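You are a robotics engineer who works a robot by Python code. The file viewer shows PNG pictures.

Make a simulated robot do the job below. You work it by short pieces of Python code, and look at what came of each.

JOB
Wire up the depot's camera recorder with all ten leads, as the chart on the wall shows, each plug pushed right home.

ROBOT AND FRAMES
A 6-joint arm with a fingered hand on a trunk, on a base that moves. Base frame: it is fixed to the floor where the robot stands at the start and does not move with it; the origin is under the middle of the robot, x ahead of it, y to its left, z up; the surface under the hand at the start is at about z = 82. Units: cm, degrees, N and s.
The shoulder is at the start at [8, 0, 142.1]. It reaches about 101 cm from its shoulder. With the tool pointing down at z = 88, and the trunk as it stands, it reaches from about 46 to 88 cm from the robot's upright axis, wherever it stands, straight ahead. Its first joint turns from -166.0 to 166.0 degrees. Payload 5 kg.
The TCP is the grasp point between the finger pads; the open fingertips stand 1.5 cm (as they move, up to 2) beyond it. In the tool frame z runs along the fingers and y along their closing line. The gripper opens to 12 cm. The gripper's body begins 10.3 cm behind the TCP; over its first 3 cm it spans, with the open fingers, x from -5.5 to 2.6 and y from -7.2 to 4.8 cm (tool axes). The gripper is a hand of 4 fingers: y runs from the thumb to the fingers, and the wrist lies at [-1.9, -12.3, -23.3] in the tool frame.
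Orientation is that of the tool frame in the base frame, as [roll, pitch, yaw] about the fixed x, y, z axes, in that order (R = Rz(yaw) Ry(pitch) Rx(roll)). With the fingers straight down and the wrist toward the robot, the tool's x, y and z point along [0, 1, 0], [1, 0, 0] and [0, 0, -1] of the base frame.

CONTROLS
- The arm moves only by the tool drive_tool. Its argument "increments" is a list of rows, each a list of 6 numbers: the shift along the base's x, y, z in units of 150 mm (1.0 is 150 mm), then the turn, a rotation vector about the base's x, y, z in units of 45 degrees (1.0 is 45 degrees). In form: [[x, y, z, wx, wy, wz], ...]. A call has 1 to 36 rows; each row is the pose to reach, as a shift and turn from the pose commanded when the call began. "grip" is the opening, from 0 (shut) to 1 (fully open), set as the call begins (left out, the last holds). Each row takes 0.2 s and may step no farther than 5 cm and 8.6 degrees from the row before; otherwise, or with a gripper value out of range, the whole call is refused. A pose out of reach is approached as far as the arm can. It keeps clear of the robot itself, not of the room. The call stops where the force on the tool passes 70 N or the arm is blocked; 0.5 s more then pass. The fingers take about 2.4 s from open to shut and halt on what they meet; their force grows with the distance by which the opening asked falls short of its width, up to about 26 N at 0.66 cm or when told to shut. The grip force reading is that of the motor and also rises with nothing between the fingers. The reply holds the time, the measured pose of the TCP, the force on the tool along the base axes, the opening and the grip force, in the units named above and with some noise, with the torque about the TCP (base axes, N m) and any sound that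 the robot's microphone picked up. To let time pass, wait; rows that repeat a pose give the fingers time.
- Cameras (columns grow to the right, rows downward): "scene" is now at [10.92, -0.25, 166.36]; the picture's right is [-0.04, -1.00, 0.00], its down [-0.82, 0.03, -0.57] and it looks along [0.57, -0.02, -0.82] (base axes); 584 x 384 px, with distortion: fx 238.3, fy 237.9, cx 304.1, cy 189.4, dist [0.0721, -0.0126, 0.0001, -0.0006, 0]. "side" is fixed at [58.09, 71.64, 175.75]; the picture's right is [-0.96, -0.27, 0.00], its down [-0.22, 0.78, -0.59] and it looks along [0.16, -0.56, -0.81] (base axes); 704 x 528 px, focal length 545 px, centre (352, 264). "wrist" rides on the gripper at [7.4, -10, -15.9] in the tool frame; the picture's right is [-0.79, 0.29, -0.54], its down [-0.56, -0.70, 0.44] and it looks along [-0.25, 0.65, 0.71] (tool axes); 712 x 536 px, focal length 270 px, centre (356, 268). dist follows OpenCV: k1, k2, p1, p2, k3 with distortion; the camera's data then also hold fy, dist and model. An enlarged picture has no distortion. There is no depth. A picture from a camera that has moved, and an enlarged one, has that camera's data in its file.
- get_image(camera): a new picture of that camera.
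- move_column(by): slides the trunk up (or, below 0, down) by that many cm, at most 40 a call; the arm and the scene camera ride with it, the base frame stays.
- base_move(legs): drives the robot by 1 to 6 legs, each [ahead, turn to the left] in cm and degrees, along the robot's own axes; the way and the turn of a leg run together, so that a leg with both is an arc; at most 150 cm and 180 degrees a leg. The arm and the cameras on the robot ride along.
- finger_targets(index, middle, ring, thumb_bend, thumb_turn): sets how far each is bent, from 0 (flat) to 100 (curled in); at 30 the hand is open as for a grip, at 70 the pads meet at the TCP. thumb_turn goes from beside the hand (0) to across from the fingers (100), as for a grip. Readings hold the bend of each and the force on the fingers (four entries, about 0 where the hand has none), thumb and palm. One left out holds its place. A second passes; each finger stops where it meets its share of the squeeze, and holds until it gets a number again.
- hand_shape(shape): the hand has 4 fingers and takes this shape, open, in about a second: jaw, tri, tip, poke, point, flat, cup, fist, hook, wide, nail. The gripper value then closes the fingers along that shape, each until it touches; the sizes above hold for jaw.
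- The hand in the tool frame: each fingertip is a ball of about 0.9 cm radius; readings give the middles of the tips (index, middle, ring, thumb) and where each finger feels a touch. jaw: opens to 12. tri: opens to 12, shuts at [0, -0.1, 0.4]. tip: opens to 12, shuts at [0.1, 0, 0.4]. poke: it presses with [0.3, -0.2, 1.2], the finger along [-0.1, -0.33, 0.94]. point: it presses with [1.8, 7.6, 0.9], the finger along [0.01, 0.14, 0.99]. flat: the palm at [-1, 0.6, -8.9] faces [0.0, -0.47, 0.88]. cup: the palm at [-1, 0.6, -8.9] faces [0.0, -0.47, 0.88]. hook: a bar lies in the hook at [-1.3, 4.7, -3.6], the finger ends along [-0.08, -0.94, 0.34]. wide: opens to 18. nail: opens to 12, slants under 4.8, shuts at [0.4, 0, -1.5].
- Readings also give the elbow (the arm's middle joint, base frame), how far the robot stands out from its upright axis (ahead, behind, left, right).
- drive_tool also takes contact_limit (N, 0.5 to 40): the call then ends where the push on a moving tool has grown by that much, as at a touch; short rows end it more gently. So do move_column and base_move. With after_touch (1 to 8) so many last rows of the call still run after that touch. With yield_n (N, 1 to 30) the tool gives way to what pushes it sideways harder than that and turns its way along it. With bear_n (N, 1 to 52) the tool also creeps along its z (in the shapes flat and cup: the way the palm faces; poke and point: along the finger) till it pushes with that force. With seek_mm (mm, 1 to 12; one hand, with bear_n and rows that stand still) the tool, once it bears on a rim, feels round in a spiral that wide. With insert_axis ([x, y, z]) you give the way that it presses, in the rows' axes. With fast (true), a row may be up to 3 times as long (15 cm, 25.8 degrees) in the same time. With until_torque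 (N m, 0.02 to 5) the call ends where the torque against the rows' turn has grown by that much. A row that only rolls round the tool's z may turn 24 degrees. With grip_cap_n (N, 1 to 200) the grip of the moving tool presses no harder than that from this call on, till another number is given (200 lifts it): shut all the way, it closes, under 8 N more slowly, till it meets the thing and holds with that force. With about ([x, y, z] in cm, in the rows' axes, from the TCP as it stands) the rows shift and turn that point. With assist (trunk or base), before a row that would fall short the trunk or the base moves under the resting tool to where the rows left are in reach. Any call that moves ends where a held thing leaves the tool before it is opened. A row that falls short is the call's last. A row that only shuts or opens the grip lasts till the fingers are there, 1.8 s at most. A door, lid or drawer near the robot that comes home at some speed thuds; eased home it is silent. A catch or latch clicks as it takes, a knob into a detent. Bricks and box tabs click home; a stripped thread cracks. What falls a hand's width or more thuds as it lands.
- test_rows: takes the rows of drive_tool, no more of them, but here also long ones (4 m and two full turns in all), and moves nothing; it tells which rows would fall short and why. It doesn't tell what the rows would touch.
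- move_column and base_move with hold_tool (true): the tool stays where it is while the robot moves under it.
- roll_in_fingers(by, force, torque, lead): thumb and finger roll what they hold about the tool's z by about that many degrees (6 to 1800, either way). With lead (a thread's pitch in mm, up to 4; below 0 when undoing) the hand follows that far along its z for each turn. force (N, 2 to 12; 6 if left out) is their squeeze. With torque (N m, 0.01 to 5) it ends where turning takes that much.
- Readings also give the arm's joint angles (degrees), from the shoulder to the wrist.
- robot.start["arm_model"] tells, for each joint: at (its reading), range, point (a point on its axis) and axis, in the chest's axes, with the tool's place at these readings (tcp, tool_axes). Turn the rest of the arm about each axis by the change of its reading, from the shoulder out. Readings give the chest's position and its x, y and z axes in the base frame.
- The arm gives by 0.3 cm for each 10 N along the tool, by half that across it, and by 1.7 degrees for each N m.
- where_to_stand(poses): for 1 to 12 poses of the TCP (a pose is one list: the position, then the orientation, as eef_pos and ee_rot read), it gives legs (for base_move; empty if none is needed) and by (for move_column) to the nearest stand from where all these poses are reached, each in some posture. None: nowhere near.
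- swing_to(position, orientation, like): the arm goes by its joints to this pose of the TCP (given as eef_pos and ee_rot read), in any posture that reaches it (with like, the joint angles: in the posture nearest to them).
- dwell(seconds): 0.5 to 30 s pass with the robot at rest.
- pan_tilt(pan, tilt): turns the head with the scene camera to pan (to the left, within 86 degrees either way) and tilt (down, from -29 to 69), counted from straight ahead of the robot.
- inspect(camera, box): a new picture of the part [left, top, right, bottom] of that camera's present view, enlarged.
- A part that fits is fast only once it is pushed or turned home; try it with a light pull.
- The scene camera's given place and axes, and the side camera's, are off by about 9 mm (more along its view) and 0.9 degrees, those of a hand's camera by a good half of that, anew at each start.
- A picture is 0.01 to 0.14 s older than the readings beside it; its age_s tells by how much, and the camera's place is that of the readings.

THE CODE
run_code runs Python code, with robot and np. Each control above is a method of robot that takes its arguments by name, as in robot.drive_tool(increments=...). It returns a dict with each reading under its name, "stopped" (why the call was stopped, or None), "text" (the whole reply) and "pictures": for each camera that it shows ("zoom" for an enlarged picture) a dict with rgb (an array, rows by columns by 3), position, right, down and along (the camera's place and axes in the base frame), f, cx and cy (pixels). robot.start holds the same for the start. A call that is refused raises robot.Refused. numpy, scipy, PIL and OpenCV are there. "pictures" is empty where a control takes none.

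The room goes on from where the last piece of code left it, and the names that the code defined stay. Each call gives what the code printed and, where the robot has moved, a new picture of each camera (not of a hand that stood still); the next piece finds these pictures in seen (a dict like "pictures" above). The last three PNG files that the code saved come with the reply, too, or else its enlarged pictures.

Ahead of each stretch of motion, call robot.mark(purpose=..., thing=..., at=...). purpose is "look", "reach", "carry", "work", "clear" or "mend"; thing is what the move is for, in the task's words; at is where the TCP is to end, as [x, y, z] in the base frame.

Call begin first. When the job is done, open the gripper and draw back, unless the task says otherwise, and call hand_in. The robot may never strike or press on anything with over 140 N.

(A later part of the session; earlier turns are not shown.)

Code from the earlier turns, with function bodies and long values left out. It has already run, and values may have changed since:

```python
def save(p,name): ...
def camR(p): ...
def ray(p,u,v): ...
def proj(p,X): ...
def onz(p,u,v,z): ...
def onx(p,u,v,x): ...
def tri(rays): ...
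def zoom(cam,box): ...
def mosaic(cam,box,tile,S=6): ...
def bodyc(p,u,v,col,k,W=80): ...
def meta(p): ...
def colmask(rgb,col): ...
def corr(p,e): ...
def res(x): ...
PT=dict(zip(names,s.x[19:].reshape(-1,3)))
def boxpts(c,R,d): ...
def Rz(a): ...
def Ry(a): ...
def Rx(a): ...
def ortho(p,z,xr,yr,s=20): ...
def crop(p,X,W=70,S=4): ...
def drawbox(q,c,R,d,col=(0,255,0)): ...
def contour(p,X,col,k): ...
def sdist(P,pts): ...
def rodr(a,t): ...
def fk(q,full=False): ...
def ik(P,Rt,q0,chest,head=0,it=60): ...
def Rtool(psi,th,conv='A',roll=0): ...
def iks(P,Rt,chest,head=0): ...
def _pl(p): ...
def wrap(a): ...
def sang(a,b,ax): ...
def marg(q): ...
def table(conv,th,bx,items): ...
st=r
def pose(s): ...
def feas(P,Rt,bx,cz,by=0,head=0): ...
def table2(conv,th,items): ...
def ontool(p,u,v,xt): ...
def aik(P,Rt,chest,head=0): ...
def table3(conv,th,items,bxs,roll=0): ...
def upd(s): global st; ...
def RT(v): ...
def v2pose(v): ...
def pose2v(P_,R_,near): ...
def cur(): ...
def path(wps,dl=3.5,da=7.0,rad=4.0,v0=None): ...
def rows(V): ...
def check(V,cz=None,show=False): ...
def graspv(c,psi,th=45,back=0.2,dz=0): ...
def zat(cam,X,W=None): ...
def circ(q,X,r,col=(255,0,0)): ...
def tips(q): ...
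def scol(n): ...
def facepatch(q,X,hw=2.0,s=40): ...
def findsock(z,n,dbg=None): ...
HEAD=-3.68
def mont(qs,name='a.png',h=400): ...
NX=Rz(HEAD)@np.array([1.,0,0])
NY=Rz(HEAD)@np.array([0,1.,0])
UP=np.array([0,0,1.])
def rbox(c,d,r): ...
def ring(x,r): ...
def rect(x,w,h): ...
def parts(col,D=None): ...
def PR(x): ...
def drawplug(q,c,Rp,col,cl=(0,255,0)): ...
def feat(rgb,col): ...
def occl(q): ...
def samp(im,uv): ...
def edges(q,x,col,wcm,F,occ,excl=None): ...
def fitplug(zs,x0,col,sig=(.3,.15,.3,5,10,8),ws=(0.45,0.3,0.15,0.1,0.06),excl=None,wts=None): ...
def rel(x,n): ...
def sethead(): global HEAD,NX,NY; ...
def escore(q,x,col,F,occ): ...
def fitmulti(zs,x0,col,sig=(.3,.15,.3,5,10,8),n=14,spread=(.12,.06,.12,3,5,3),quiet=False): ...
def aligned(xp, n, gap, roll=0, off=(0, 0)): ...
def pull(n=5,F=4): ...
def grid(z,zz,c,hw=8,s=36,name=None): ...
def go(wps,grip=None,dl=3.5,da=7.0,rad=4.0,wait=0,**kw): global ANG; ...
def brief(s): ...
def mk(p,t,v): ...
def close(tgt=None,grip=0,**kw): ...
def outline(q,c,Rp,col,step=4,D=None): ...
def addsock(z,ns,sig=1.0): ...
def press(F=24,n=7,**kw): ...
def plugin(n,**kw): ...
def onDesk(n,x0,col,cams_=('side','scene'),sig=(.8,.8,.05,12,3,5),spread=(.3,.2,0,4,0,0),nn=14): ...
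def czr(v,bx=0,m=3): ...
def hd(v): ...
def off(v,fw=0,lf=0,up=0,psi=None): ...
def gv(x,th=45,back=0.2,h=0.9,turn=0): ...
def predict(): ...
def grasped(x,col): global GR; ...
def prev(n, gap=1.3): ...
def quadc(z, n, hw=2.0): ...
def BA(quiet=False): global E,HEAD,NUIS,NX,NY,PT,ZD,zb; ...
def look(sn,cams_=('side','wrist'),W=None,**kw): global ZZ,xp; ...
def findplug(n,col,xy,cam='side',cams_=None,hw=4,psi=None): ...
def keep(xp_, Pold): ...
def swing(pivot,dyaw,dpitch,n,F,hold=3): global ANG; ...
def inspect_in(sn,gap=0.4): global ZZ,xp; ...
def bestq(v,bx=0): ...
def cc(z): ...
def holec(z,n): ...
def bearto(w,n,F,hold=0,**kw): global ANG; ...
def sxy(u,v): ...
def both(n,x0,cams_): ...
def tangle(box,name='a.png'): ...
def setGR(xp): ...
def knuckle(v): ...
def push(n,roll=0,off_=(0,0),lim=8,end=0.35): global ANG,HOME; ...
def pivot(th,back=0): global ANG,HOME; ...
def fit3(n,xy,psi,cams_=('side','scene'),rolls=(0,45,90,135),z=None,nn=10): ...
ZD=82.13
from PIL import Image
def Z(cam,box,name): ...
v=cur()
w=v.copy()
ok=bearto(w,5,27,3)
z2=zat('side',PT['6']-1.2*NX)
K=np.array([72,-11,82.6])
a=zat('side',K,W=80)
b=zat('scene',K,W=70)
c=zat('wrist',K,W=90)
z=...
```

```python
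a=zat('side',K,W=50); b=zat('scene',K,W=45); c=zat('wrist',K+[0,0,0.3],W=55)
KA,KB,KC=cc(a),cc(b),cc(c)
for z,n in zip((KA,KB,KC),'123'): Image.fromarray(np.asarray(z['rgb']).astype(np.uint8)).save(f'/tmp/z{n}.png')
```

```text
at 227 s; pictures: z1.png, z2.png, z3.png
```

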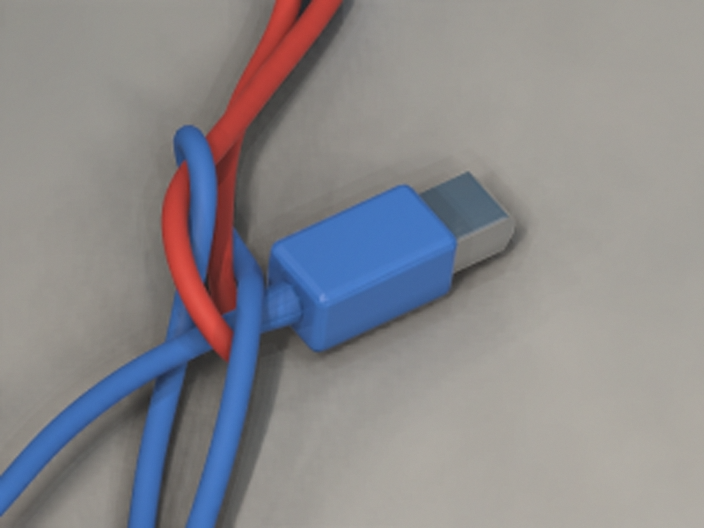

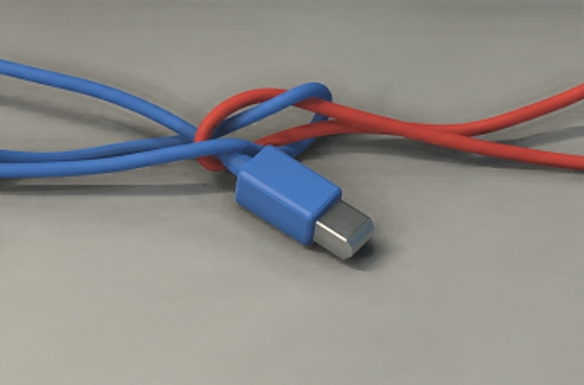

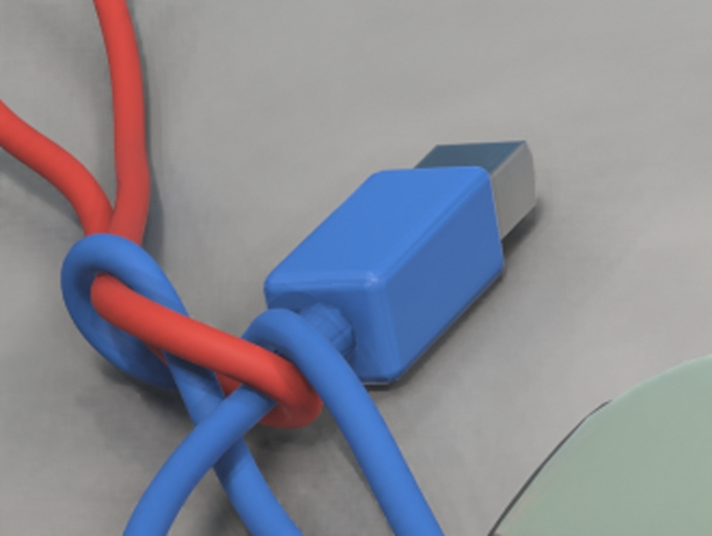

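```python
def dens(P,n=200):
    P=np.array(P,float); s=np.r_[0,np.cumsum(np.linalg.norm(np.diff(P,axis=0),axis=1))]
    from scipy.interpolate import CubicSpline
    return CubicSpline(s,P)(np.linspace(0,s[-1],n))
def curve3(qa,Pa,others,zs=np.arange(82.0,85.5,0.02),show=True):
    out=[]
    D=[(q,dens(P,400)) for q,P in others]
    for u,v in Pa:
        X=np.array([onz(qa,u,v,z) for z in zs]); e=0
        for q,d in D:
            ppc=q['f']/np.linalg.norm(X[0]-q['position']); uv=proj(q,X)
            e=e+(np.linalg.norm(uv[:,None]-d[None],axis=2).min(1)/ppc)**2
        i=np.argmin(e); out.append(X[i])
        if show: print((u,v),X[i].round(2),'h %.2f'%(X[i][2]-ZD),'err %.2f'%np.sqrt(e[i]))
    return np.array(out)
print(ZD)
print('collar'); C3=curve3(KA,[(157,410),(180,320),(197,270),(203,215),(200,165),(189,138),(183,152)],[(KB,[(0,157),(100,152),(180,140),(225,128),(275,105),(310,92),(324,100),(320,125),(298,148)]),(KC,[(270,530),(232,460),(200,390),(170,320),(140,275),(105,250),(78,275),(90,315),(130,360),(165,378)])])
print('P1'); C4=curve3(KA,[(232,238),(243,262),(250,310),(237,400),(207,515)],[(KB,[(275,156),(250,152),(215,148),(150,160),(0,170)]),(KC,[(235,365),(255,345),(280,325),(330,375),(375,460),(415,535)])])
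print('U'); U3=curve3(KA,[(330,0),(270,85),(222,145),(185,175),(177,220),(190,290),(225,350)],[(KB,[(584,162),(450,140),(380,125),(320,107),(270,95),(225,107),(203,140),(212,163)]),(KC,[(110,0),(130,130),(128,230),(110,270),(105,292),(170,330),(250,368),(302,398),(290,420)])])
print('L'); L3=curve3(KA,[(288,0),(262,60),(230,170),(226,240),(224,305)],[(KB,[(584,92),(480,127),(420,131),(340,127),(290,135),(255,148),(215,165)])])
```

```text
82.13
collar
(157, 410) [74.25 -7.31 82.4 ] h 0.27 err 0.18
(180, 320) [74.29 -8.92 82.82] h 0.69 err 0.15
(197, 270) [74.22 -9.72 83.2 ] h 1.07 err 0.04
(203, 215) [ 74.33 -10.5   83.66] h 1.53 err 0.07
(200, 165) [ 74.59 -11.26  83.98] h 1.85 err 0.08
(189, 138) [ 74.98 -12.19  83.54] h 1.41 err 0.18
(183, 152) [ 75.01 -11.88  83.52] h 1.39 err 0.02
P1
(232, 238) [ 73.94 -11.12  82.56] h 0.43 err 0.82
(243, 262) [ 73.67 -10.78  82.42] h 0.29 err 0.19
(250, 310) [73.16 -8.99 83.34] h 1.21 err 0.15
(237, 400) [72.94 -7.24 83.14] h 1.01 err 0.03
(207, 515) [72.94 -5.36 82.44] h 0.31 err 0.16
U
(330, 0) [ 73.62 -16.7   82.64] h 0.51 err 0.06
(270, 85) [ 74.1  -14.33  82.86] h 0.73 err 0.02
(222, 145) [ 74.45 -12.3   83.42] h 1.29 err 0.08
(185, 175) [ 74.86 -11.41  83.5 ] h 1.37 err 0.15
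(177, 220) [ 74.7  -10.22  83.72] h 1.59 err 0.04
(190, 290) [74.16 -8.92 83.6 ] h 1.47 err 0.06
(225, 350) [73.41 -8.39 82.94] h 0.81 err 0.20
L
(288, 0) [ 74.31 -16.57  82.58] h 0.45 err 0.01
(262, 60) [ 74.44 -15.29  82.38] h 0.25 err 0.00
(230, 170) [ 74.3  -12.39  82.76] h 0.63 err 0.01
(226, 240) [ 74.   -10.92  82.7 ] h 0.57 err 0.01
(224, 305) [73.75 -9.83 82.36] h 0.23 err 0.00
at 227 s; pictures: none, as the robot has not moved
```

```python
CT=np.array([74.62,-11.4,83.98])
g=np.r_[CT+[0,0,0.25],-68,-20,0]
print(czr(g),czr(g+[0,0,12,0,0,0]))
v=cur(); c1=off(v,-3,0,3,HEAD); c2=np.r_[76,10,95,-165,-40,0]; hov=g+[0,0,3.0,0,0,0]
V=path([c1,c2,hov+[0,2,3,-10,0,0],hov]); print(check(V))
robot.mark(purpose='mend',thing='open the hitch of the blue lead round the red lead',at=[float(a) for a in v2pose(hov)[0]])
go([c1,c2,hov+[0,2,3,-10,0,0],hov],grip=0.17,wait=2)
print(st['fingertips'])
a=zat('side',CT,W=70); b=zat('scene',CT,W=45); c=zat('wrist',CT,W=100)
KA,KB,KC=cc(a),cc(b),cc(c)
for q in (KA,KB,KC): circ(q,CT,0.05,(0,255,0))
mont([KA,KB,KC],h=450)
```

```text
(118, 144) (113, 156)
rows 23 margin 15.0 elbow z 89 max dq 16.0 end [ 23.  46.  71.  39. -97. -27.]
True
rows 25 margin 10.8 elbow z 89 max dq 16.0 end [ 23.  46.  71.  39. -97. -27.]
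t 234.0 v [ 74.3  -11.08  87.17 -68.11 -20.1    0.56] F [-0.4, -0.4, 0.1] w 1.97 gf 0.1 cz 122.74 stop  []
[[0.08, 1.96, 0.48], [-1.24, -0.43, -5.59], [-3.3, -0.79, -6.61], [-0.01, -2.08, 0.38]]
at 234 s; pictures: scene, wrist, side, a.png
```

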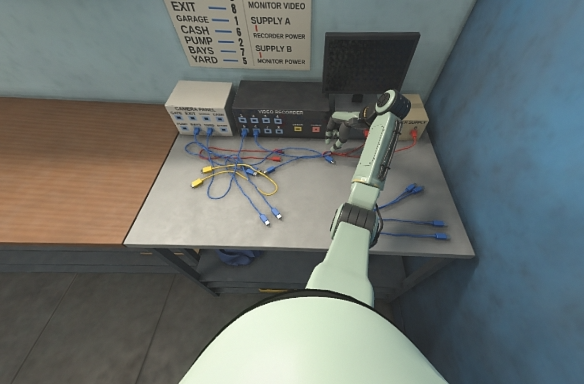

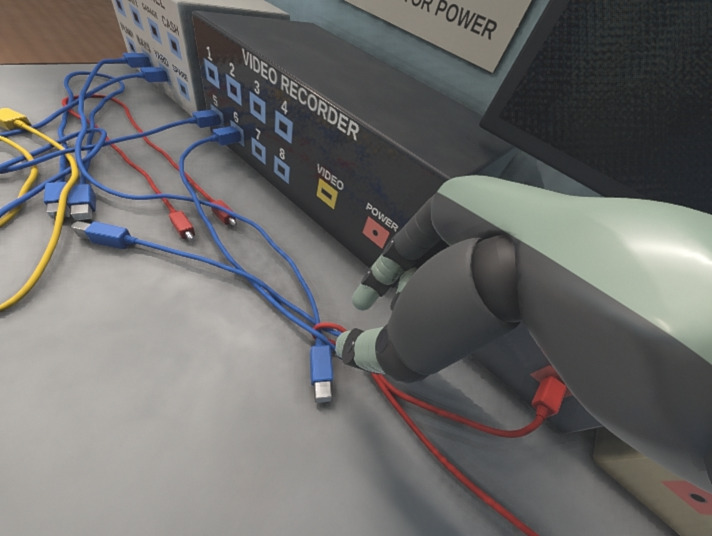

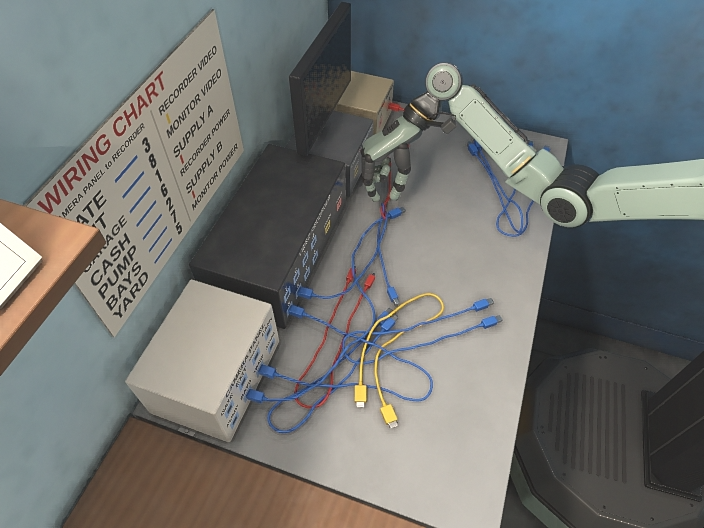

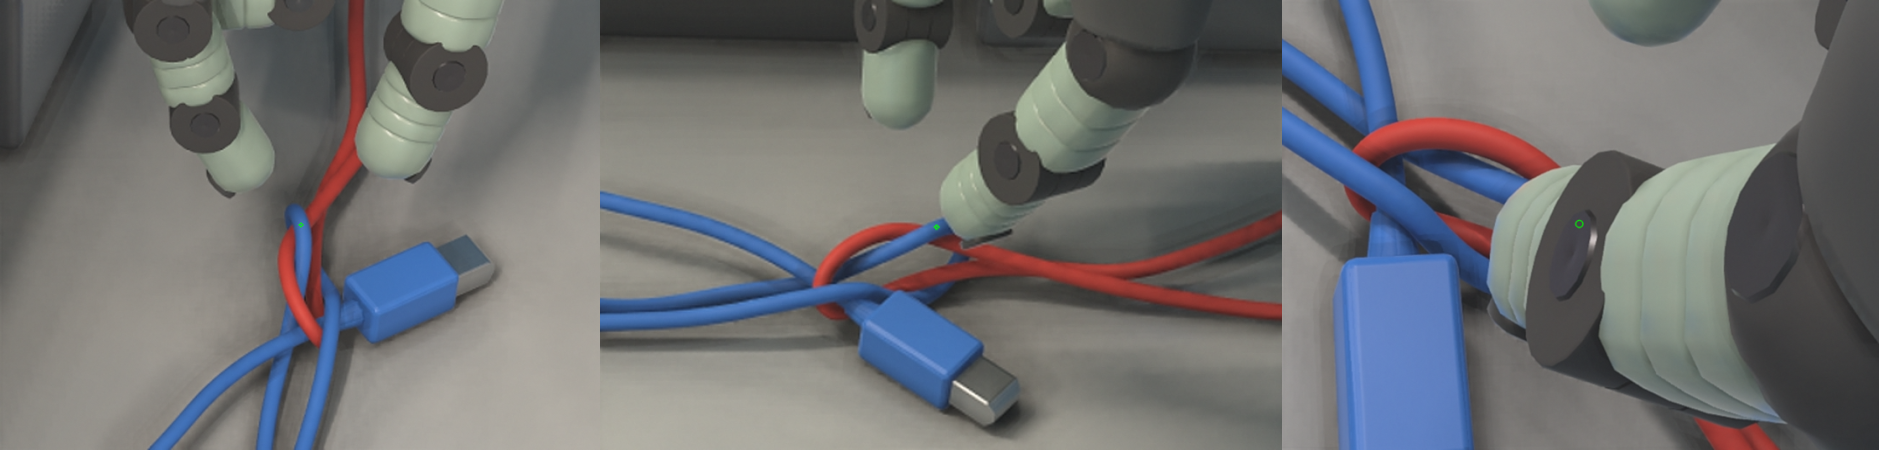

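```python
print(st['elbow'])
g=np.r_[CT+[0.05,-0.1,0.25],-68,-20,0]
go([g],grip=0.11)
print(st['fingertips'])
a=zat('side',CT,W=50); b=zat('scene',CT,W=45); c=zat('wrist',CT,W=100)
KA,KB,KC=cc(a),cc(b),cc(c)
P_,R_=pose(st); T=np.array(st['fingertips']); print(P_+R_@T[0],P_+R_@T[3])
for q in (KA,KB,KC):
    circ(q,CT,0.05,(0,255,0)); circ(q,P_+R_@T[0],0.9,(255,255,0)); circ(q,P_+R_@T[3],0.9,(255,255,0))
mont([KA,KB,KC],h=450)
```

```text
[36.84, -12.7, 96.72]
rows 2 margin 19.5 elbow z 96 max dq 2.0 end [ 23.  45.  68.  38. -94. -29.]
t 235.0 v [ 74.68 -11.73  84.4  -68.   -19.9    0.  ] F [0.3, 0.2, 1.1] w 1.2 gf 0.1 cz 122.74 stop  []
[[0.34, 0.87, 0.28], [-1.09, -0.41, -5.81], [-3.32, -0.77, -6.74], [0.11, -1.05, 0.14]]
[ 75.411 -11.219  84.652] [ 73.73  -12.183  84.706]
at 235 s; pictures: scene, wrist, side, a.png
```

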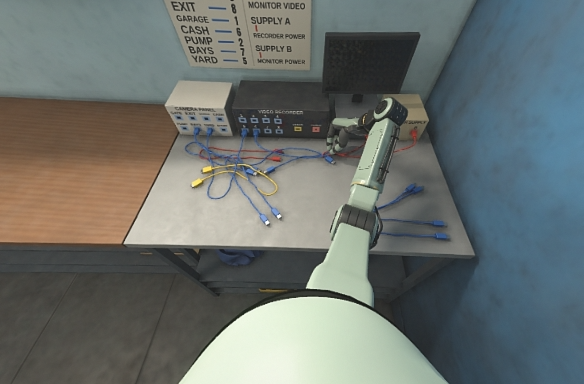

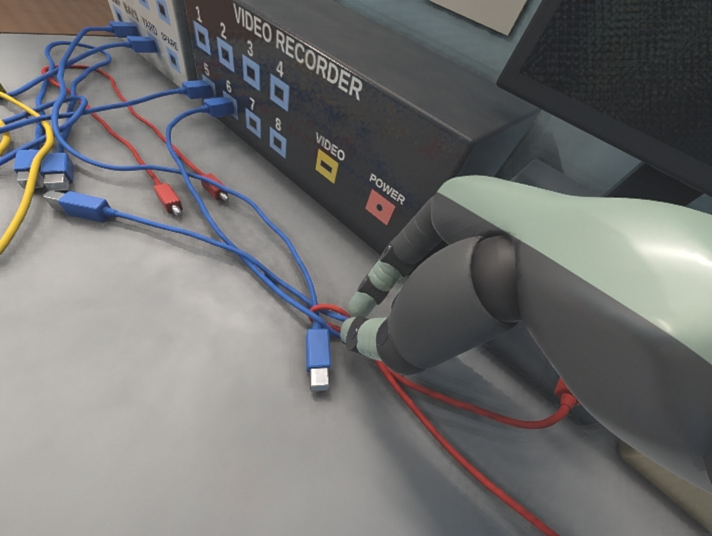

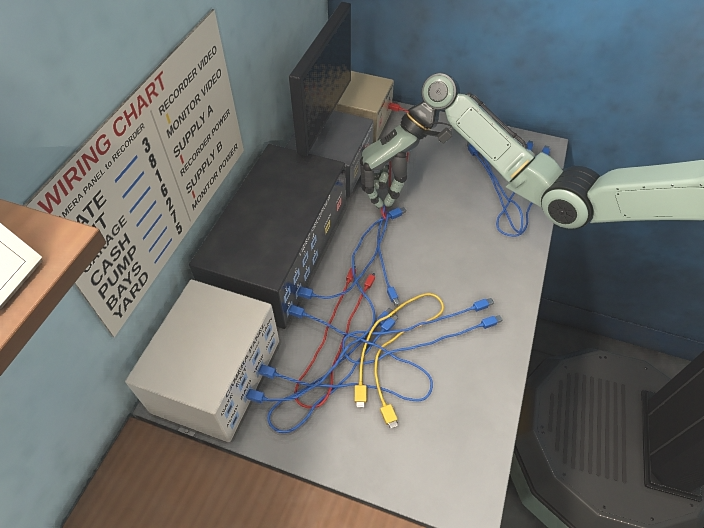

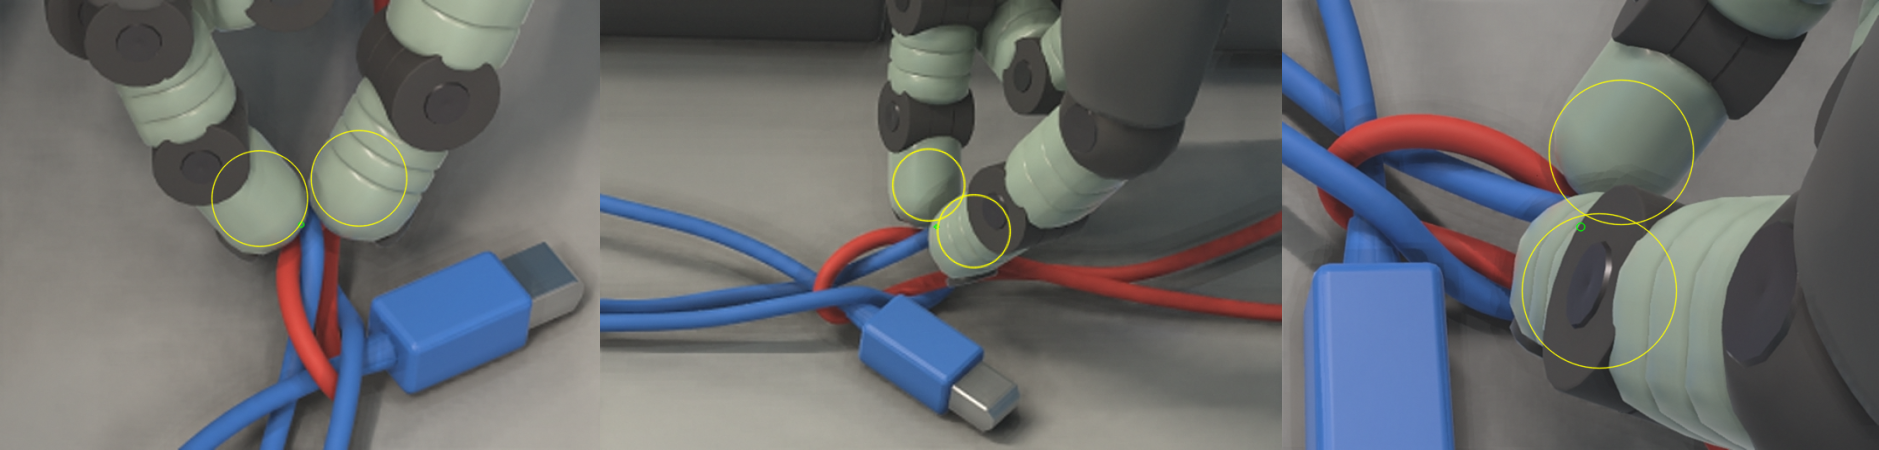

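```python
g=np.r_[74.66,-11.55,83.92,-68,-20,0]
upd(robot.drive_tool(increments=rows([cur(),g,g]),grip=0.16)); brief(st); print(st['fingertips'])
close()
a=zat('side',CT,W=50); b=zat('scene',CT,W=45); c=zat('wrist',CT,W=100)
KA,KB,KC=cc(a),cc(b),cc(c)
P_,R_=pose(st); T=np.array(st['fingertips']); print(P_+R_@T[0],P_+R_@T[3],st['touch'])
mont([KA,KB,KC],h=450)
```

```text
t 236.2 v [ 74.6  -11.36  83.83 -68.   -19.9    0.  ] F [0.2, -0.7, 0.0] w 2.09 gf 0.0 cz 122.74 stop  []
[[0.11, 1.82, 0.58], [-1.07, -0.41, -5.61], [-3.18, -0.81, -6.51], [-0.03, -1.96, 0.33]]
t 237.6 v [ 74.62 -11.37  83.88 -68.13 -19.9    0.09] F [0.2, -0.2, 0.9] w 0.02 gf 0.2 cz 122.74 stop  ['mean force: [0.03, 0.13, 0.16]']
[0.0, 0.0, 0.1, 0.0, 0.1, 0.0] [0.16, 1.12, 0.61] [-0.02, -1.06, 0.48]
Traceback (most recent call last):
  File "code122", line 6, in <module>
    P_,R_=pose(st); T=np.array(st['fingertips']); print(P_+R_@T[0],P_+R_@T[3],st['touch'])
                                                                              ~~^^^^^^^^^
KeyError: 'touch'
at 238 s; pictures: scene, wrist, side, 630_zoom.png, 632_zoom.png, 634_zoom.png
```

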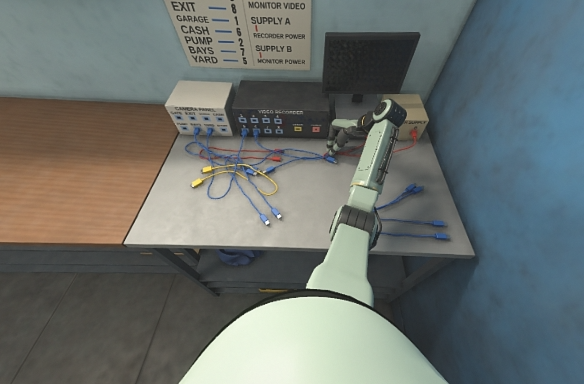

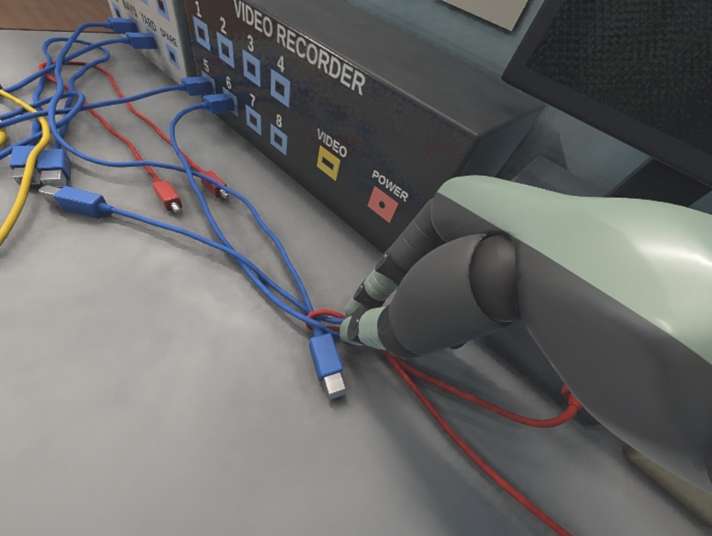

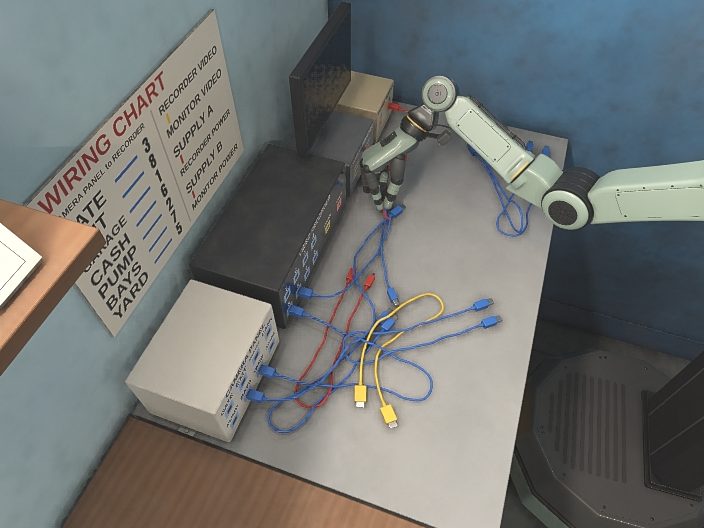

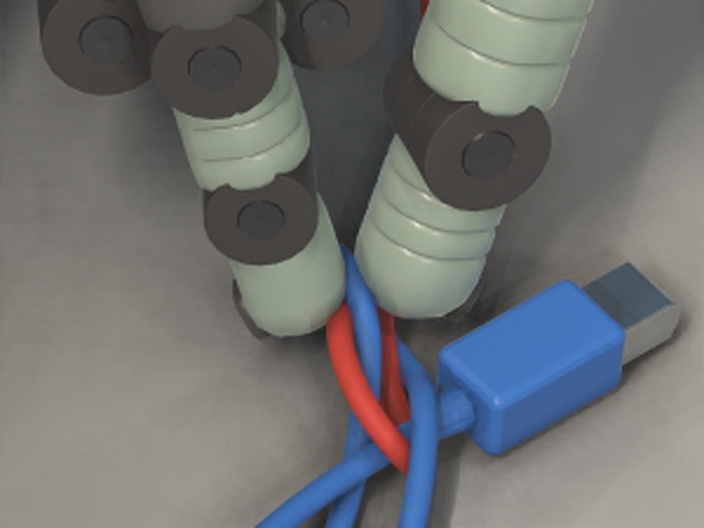

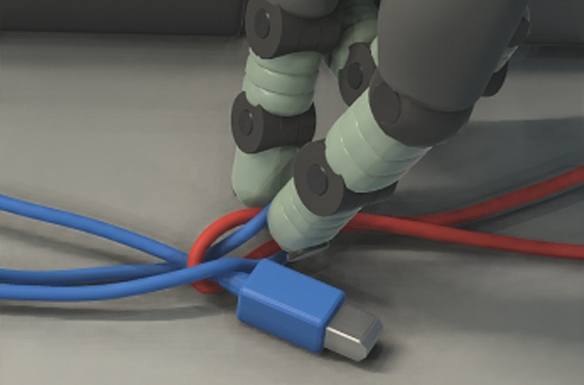

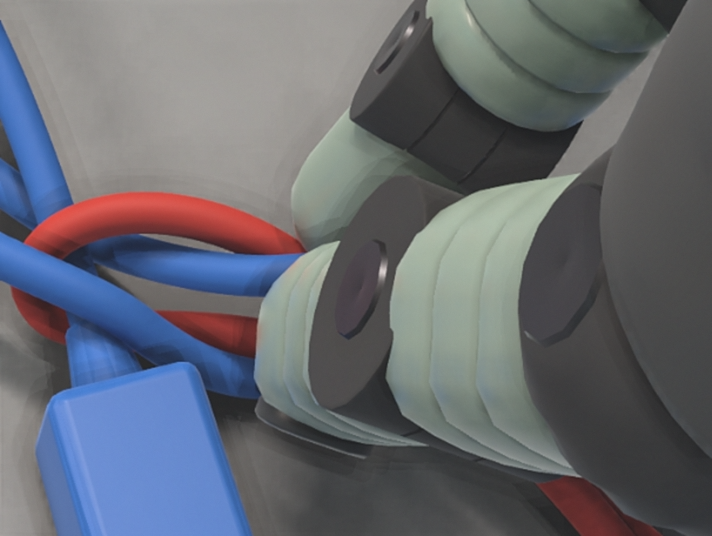

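```python
upd(robot.drive_tool(increments=[[0]*6]*3,grip=0,grip_cap_n=200)); brief(st); print(st['text'])
a=zat('side',CT,W=50); b=zat('scene',CT,W=45); c=zat('wrist',CT,W=100)
mont([cc(a),cc(b),cc(c)],h=450)
```

```text
t 239.5 v [ 74.61 -11.37  83.86 -68.13 -19.9    0.09] F [-0.5, 0.4, 0.4] w 0.02 gf 26.1 cz 122.73 stop  ['mean force: [0.01, 0.43, 1.03]']
time_s: 239.5
eef_pos: [74.69, -11.57, 84.26]
ee_rot: [179.9, -19.9, 111.9]
wrist_force: [-0.5, 0.4, 0.4]
mean force: [0.01, 0.43, 1.03]
ft_torque: [0.01, -0.01, -0.02]
width: 0.02
grip_force: 26.1
shape: tip
bend: [66.0, 100.0, 100.0, 70.0, 100.0]
finger forces: [0.0, 0.0, 0.0, 0.0, 0.0, 0.1]
fingertips: [[0.31, 0.63, 0.54], [-1.07, -0.34, -6.94], [-3.32, -0.49, -7.77], [0.06, -0.95, 0.38]]
joint angles: [23.2, 44.4, 0.0, 67.8, 38.2, -93.8, -29.3]
elbow: [36.46, -12.4, 96.36]
joints allow a turn about the tool's z of: [130.0, -40.0]
trunk travel left (down, up): [-50.7, 33.3]
robot x, y, heading: [-0.14, -0.2, -0.1]
stands out: [82.0, 29.6, 33.8, 33.8]
chest position: [-0.01, -0.07, 122.73]
chest axes: [[1.0, 0.0, 0.0], [0.0, 1.0, 0.0], [0.0, 0.0, 1.0]]
head pan, tilt: [-2.1, 55.2]
at 240 s; pictures: scene, wrist, side, a.png
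```

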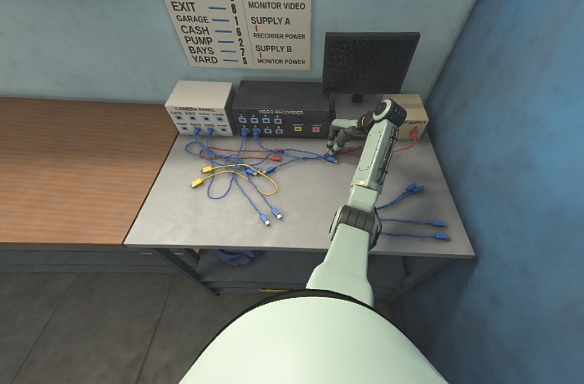

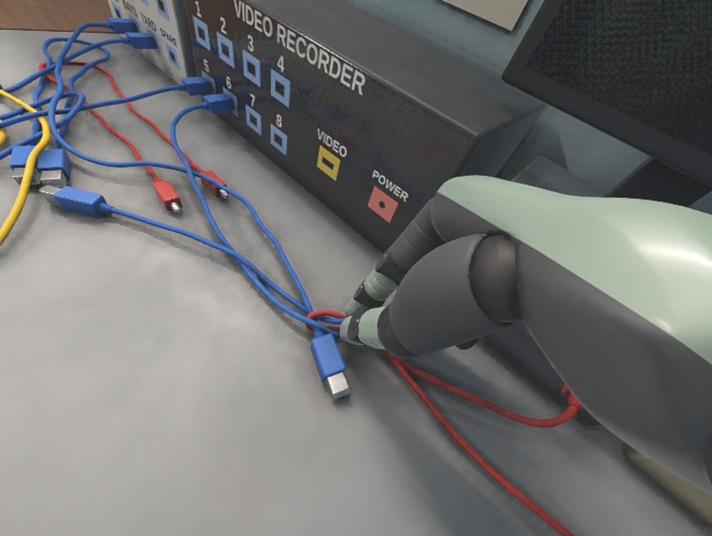

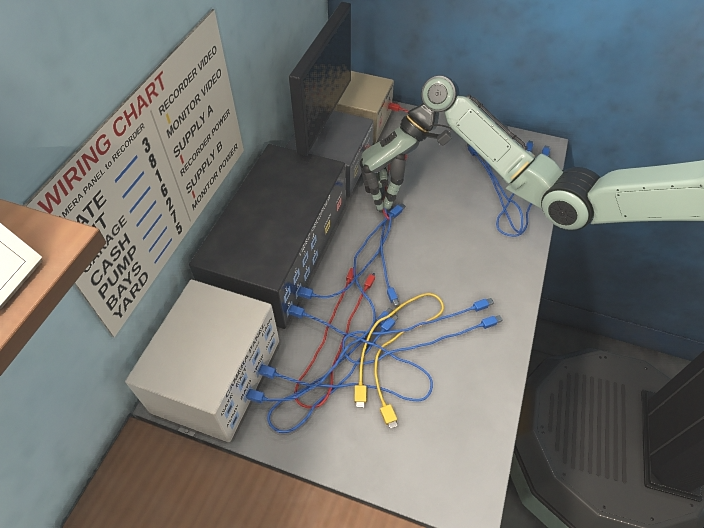

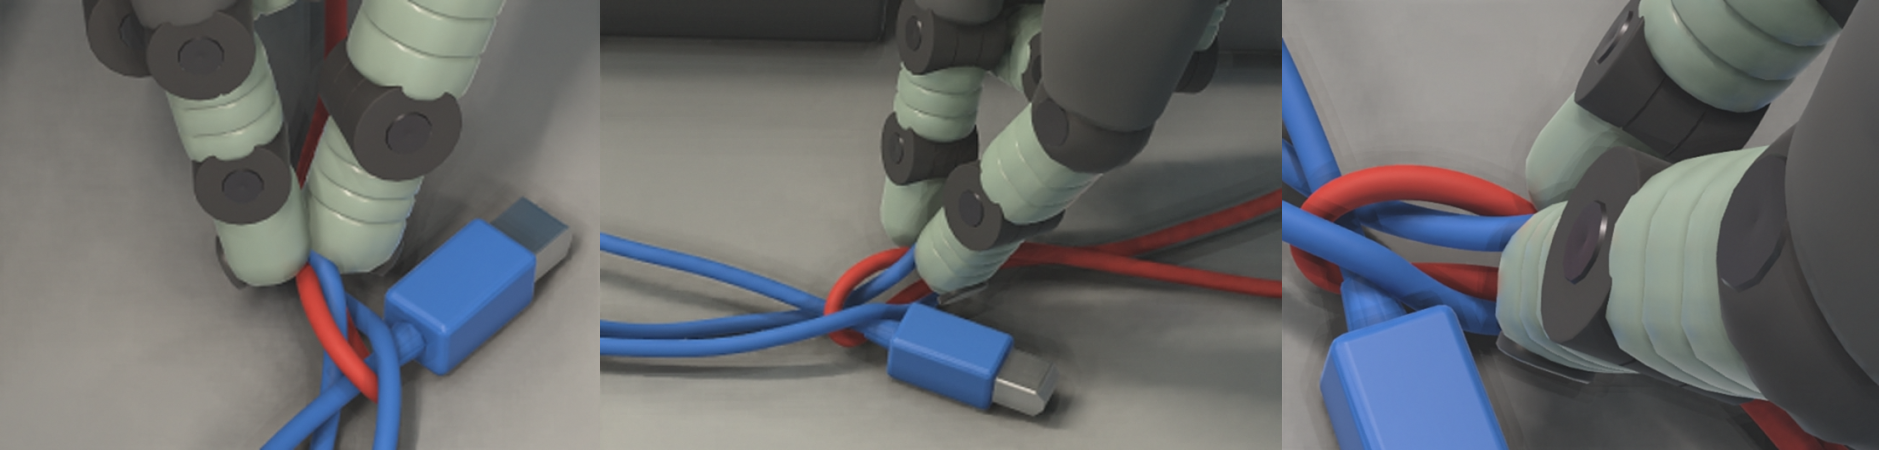

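```python
v=cur(); w=v+[0,0,2.5,0,0,0]; mk('mend','pull the blue collar open',w)
upd(robot.drive_tool(increments=rows(np.linspace(v,w,4)[1:]))); brief(st); print(st['fingertips'],st['finger forces'])
a=zat('side',CT+[0,0,1],W=60); b=zat('scene',CT+[0,0,1],W=50); c=zat('wrist',CT+[0,0,1],W=120)
mont([cc(a),cc(b),cc(c)],h=450)
```

```text
t 240.6 v [ 74.69 -11.49  86.25 -67.89 -20.    -0.56] F [-0.6, -0.2, 0.2] w 0.02 gf 25.8 cz 122.73 stop  []
[[0.31, 0.63, 0.54], [-1.07, -0.34, -6.94], [-3.32, -0.49, -7.77], [0.09, -0.87, 0.38]] [0.0, 0.0, 0.0, 0.0, 0.0, 0.0]
at 241 s; pictures: scene, wrist, side, a.png
```

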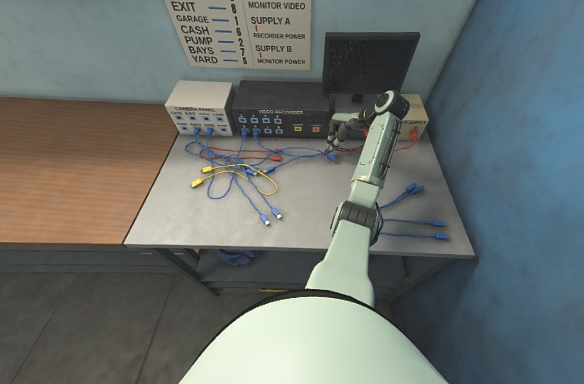

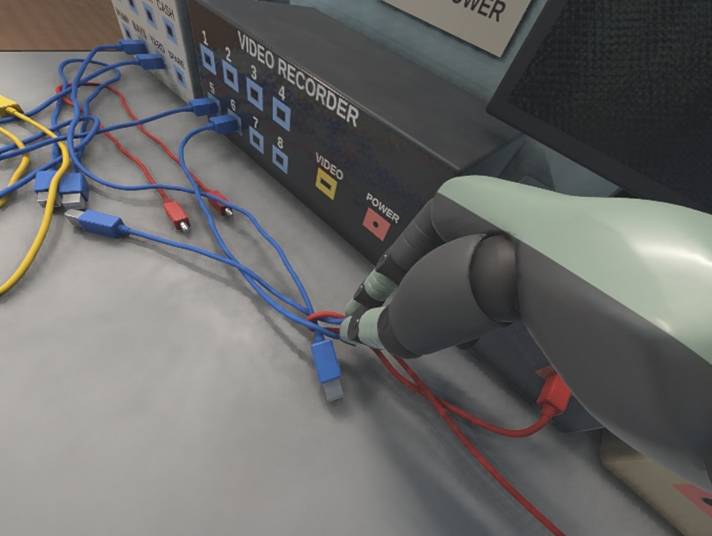

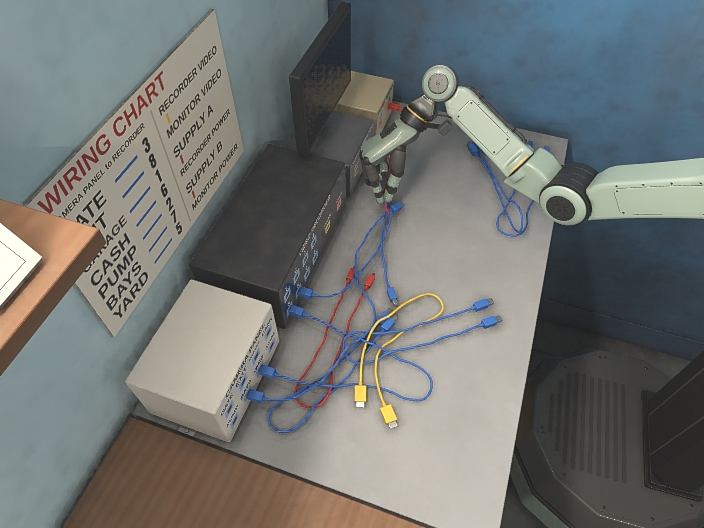

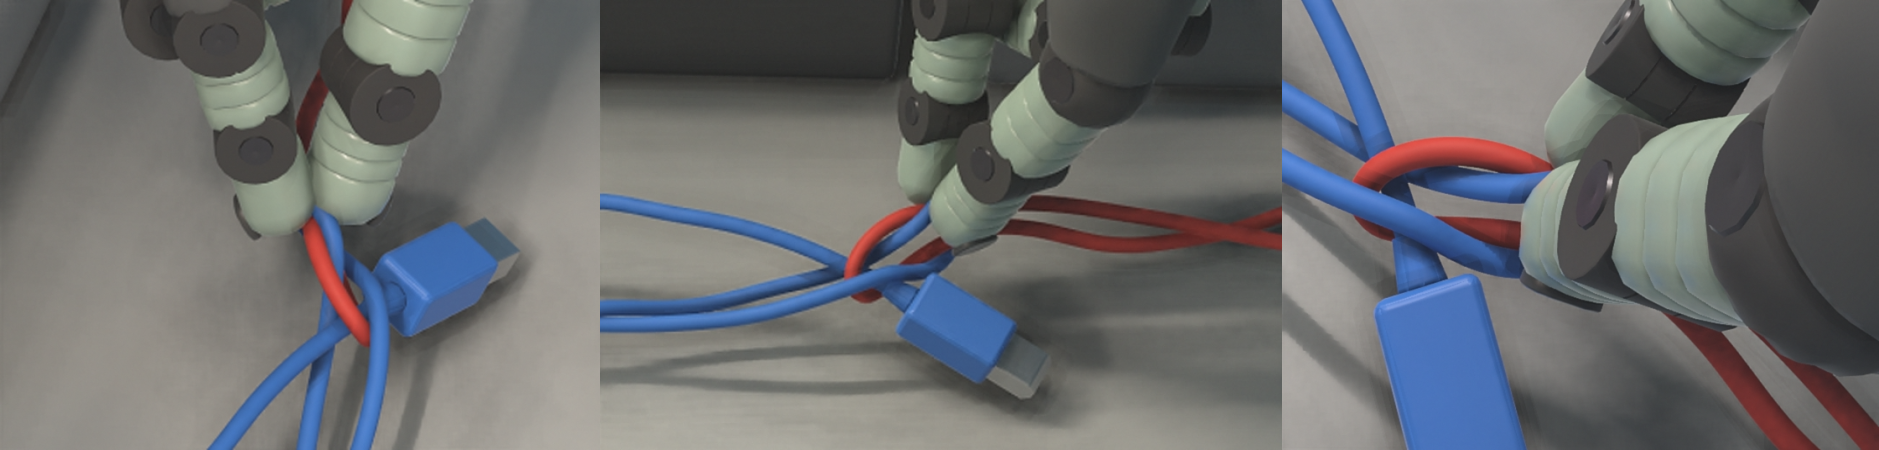

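```python
v=cur(); w=v+[-1.0,1.0,11,0,0,0]; mk('mend','pull the blue collar open',w)
V=np.linspace(v,w,12)[1:]; check(V)
upd(robot.drive_tool(increments=rows(V),contact_limit=2)); brief(st); print(st['fingertips'],st['finger forces'])
X=cur()[:3]-[0,0,2]
a=zat('side',X,W=110); b=zat('scene',X,W=95); c=zat('wrist',X,W=200)
mont([cc(a),cc(b),cc(c)],h=450)
```

```text
rows 11 margin 7.6 elbow z 97 max dq 1.0 end [  23.   52.   78.   40. -107.  -18.]
t 244.9 v [ 73.97 -10.85  94.41 -67.89 -20.    -0.56] F [0.3, -1.2, -0.8] w 0.02 gf 25.8 cz 122.73 stop stopped in row 9: the force on the tool changed by as much as was asked; the commanded pose now lies on the ro []
[[0.31, 0.63, 0.54], [-1.07, -0.34, -6.94], [-3.32, -0.49, -7.77], [0.09, -0.87, 0.38]] [0.0, 0.0, 0.0, 0.0, 0.0, 0.0]
at 245 s; pictures: scene, wrist, side, a.png
```

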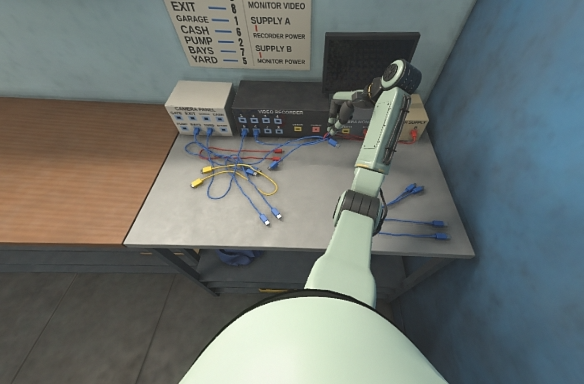

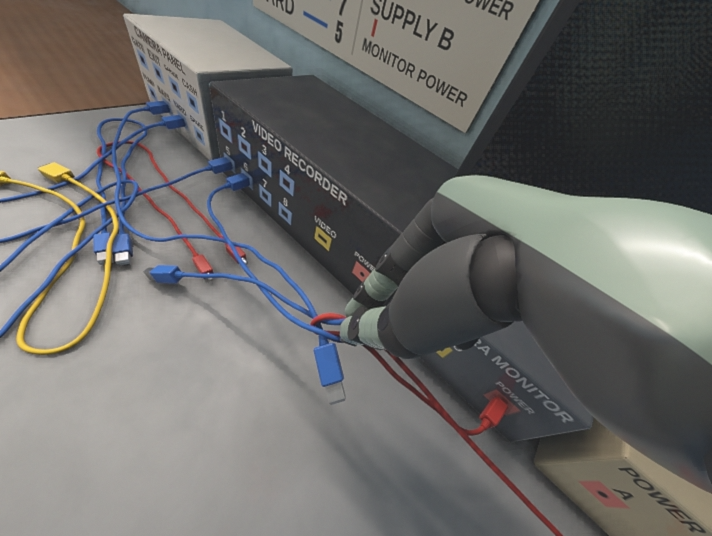

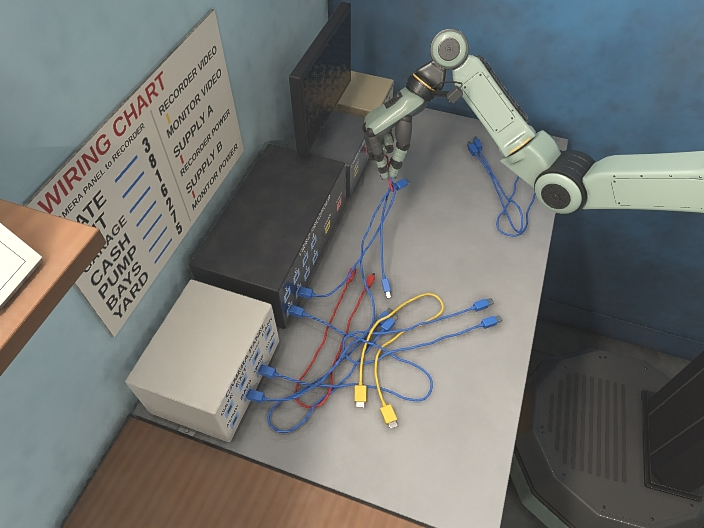

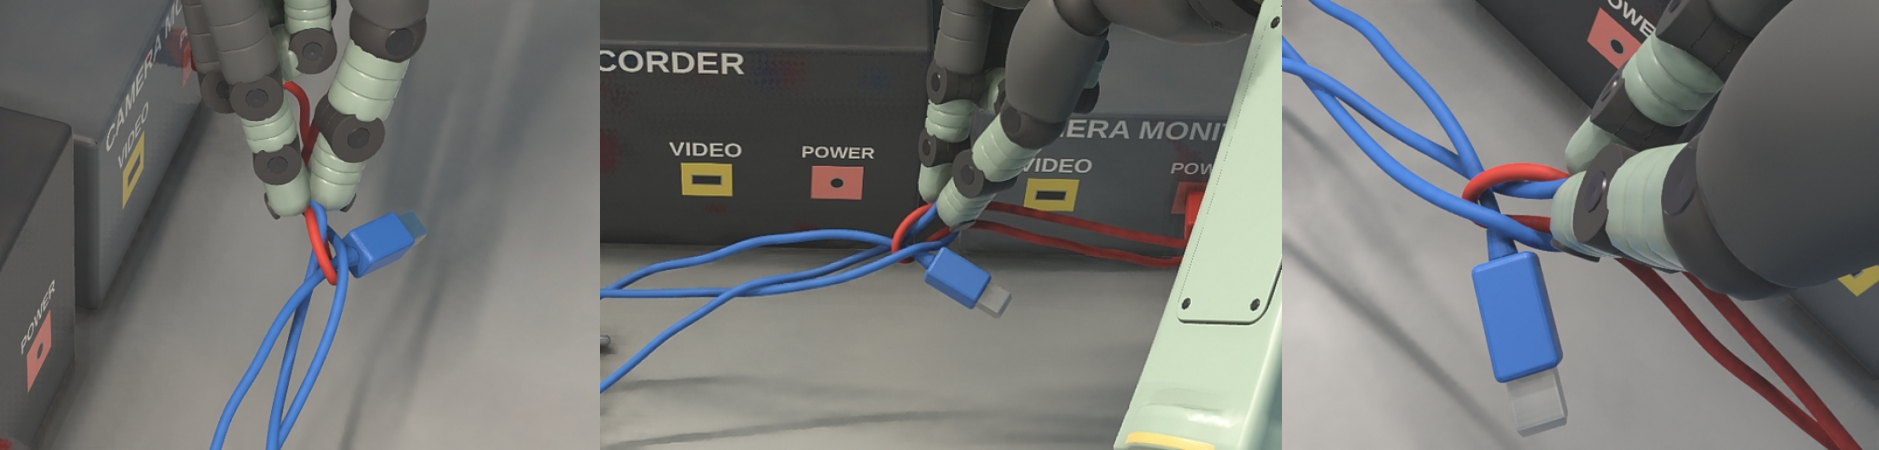

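```python
v=cur(); w=v+[0,1.5,4,0,0,0]; mk('mend','pull the blue collar open',w)
V=np.linspace(v,w,11)[1:]; check(V)
upd(robot.drive_tool(increments=rows(V),contact_limit=4)); brief(st); print(st['fingertips'],st['finger forces'])
X=cur()[:3]-[0,0,1]
a=zat('side',X,W=80); b=zat('scene',X,W=75); c=zat('wrist',X,W=150)
mont([cc(a),cc(b),cc(c)],h=450)
```

```text
rows 10 margin 7.0 elbow z 100 max dq 0.0 end [  21.   52.   78.   40. -108.  -16.]
t 246.7 v [ 73.95 -10.18  96.32 -67.8  -19.8   -0.56] F [1.3, -4.1, -2.4] w 0.02 gf 25.5 cz 122.73 stop stopped in row 7: the force on the tool changed by as much as was asked; the commanded pose now lies on the ro []
[[0.31, 0.63, 0.54], [-1.07, -0.34, -6.94], [-3.32, -0.49, -7.77], [0.06, -0.91, 0.35]] [0.0, 0.0, 0.0, 0.0, 0.1, 0.0]
at 247 s; pictures: scene, wrist, side, a.png
```

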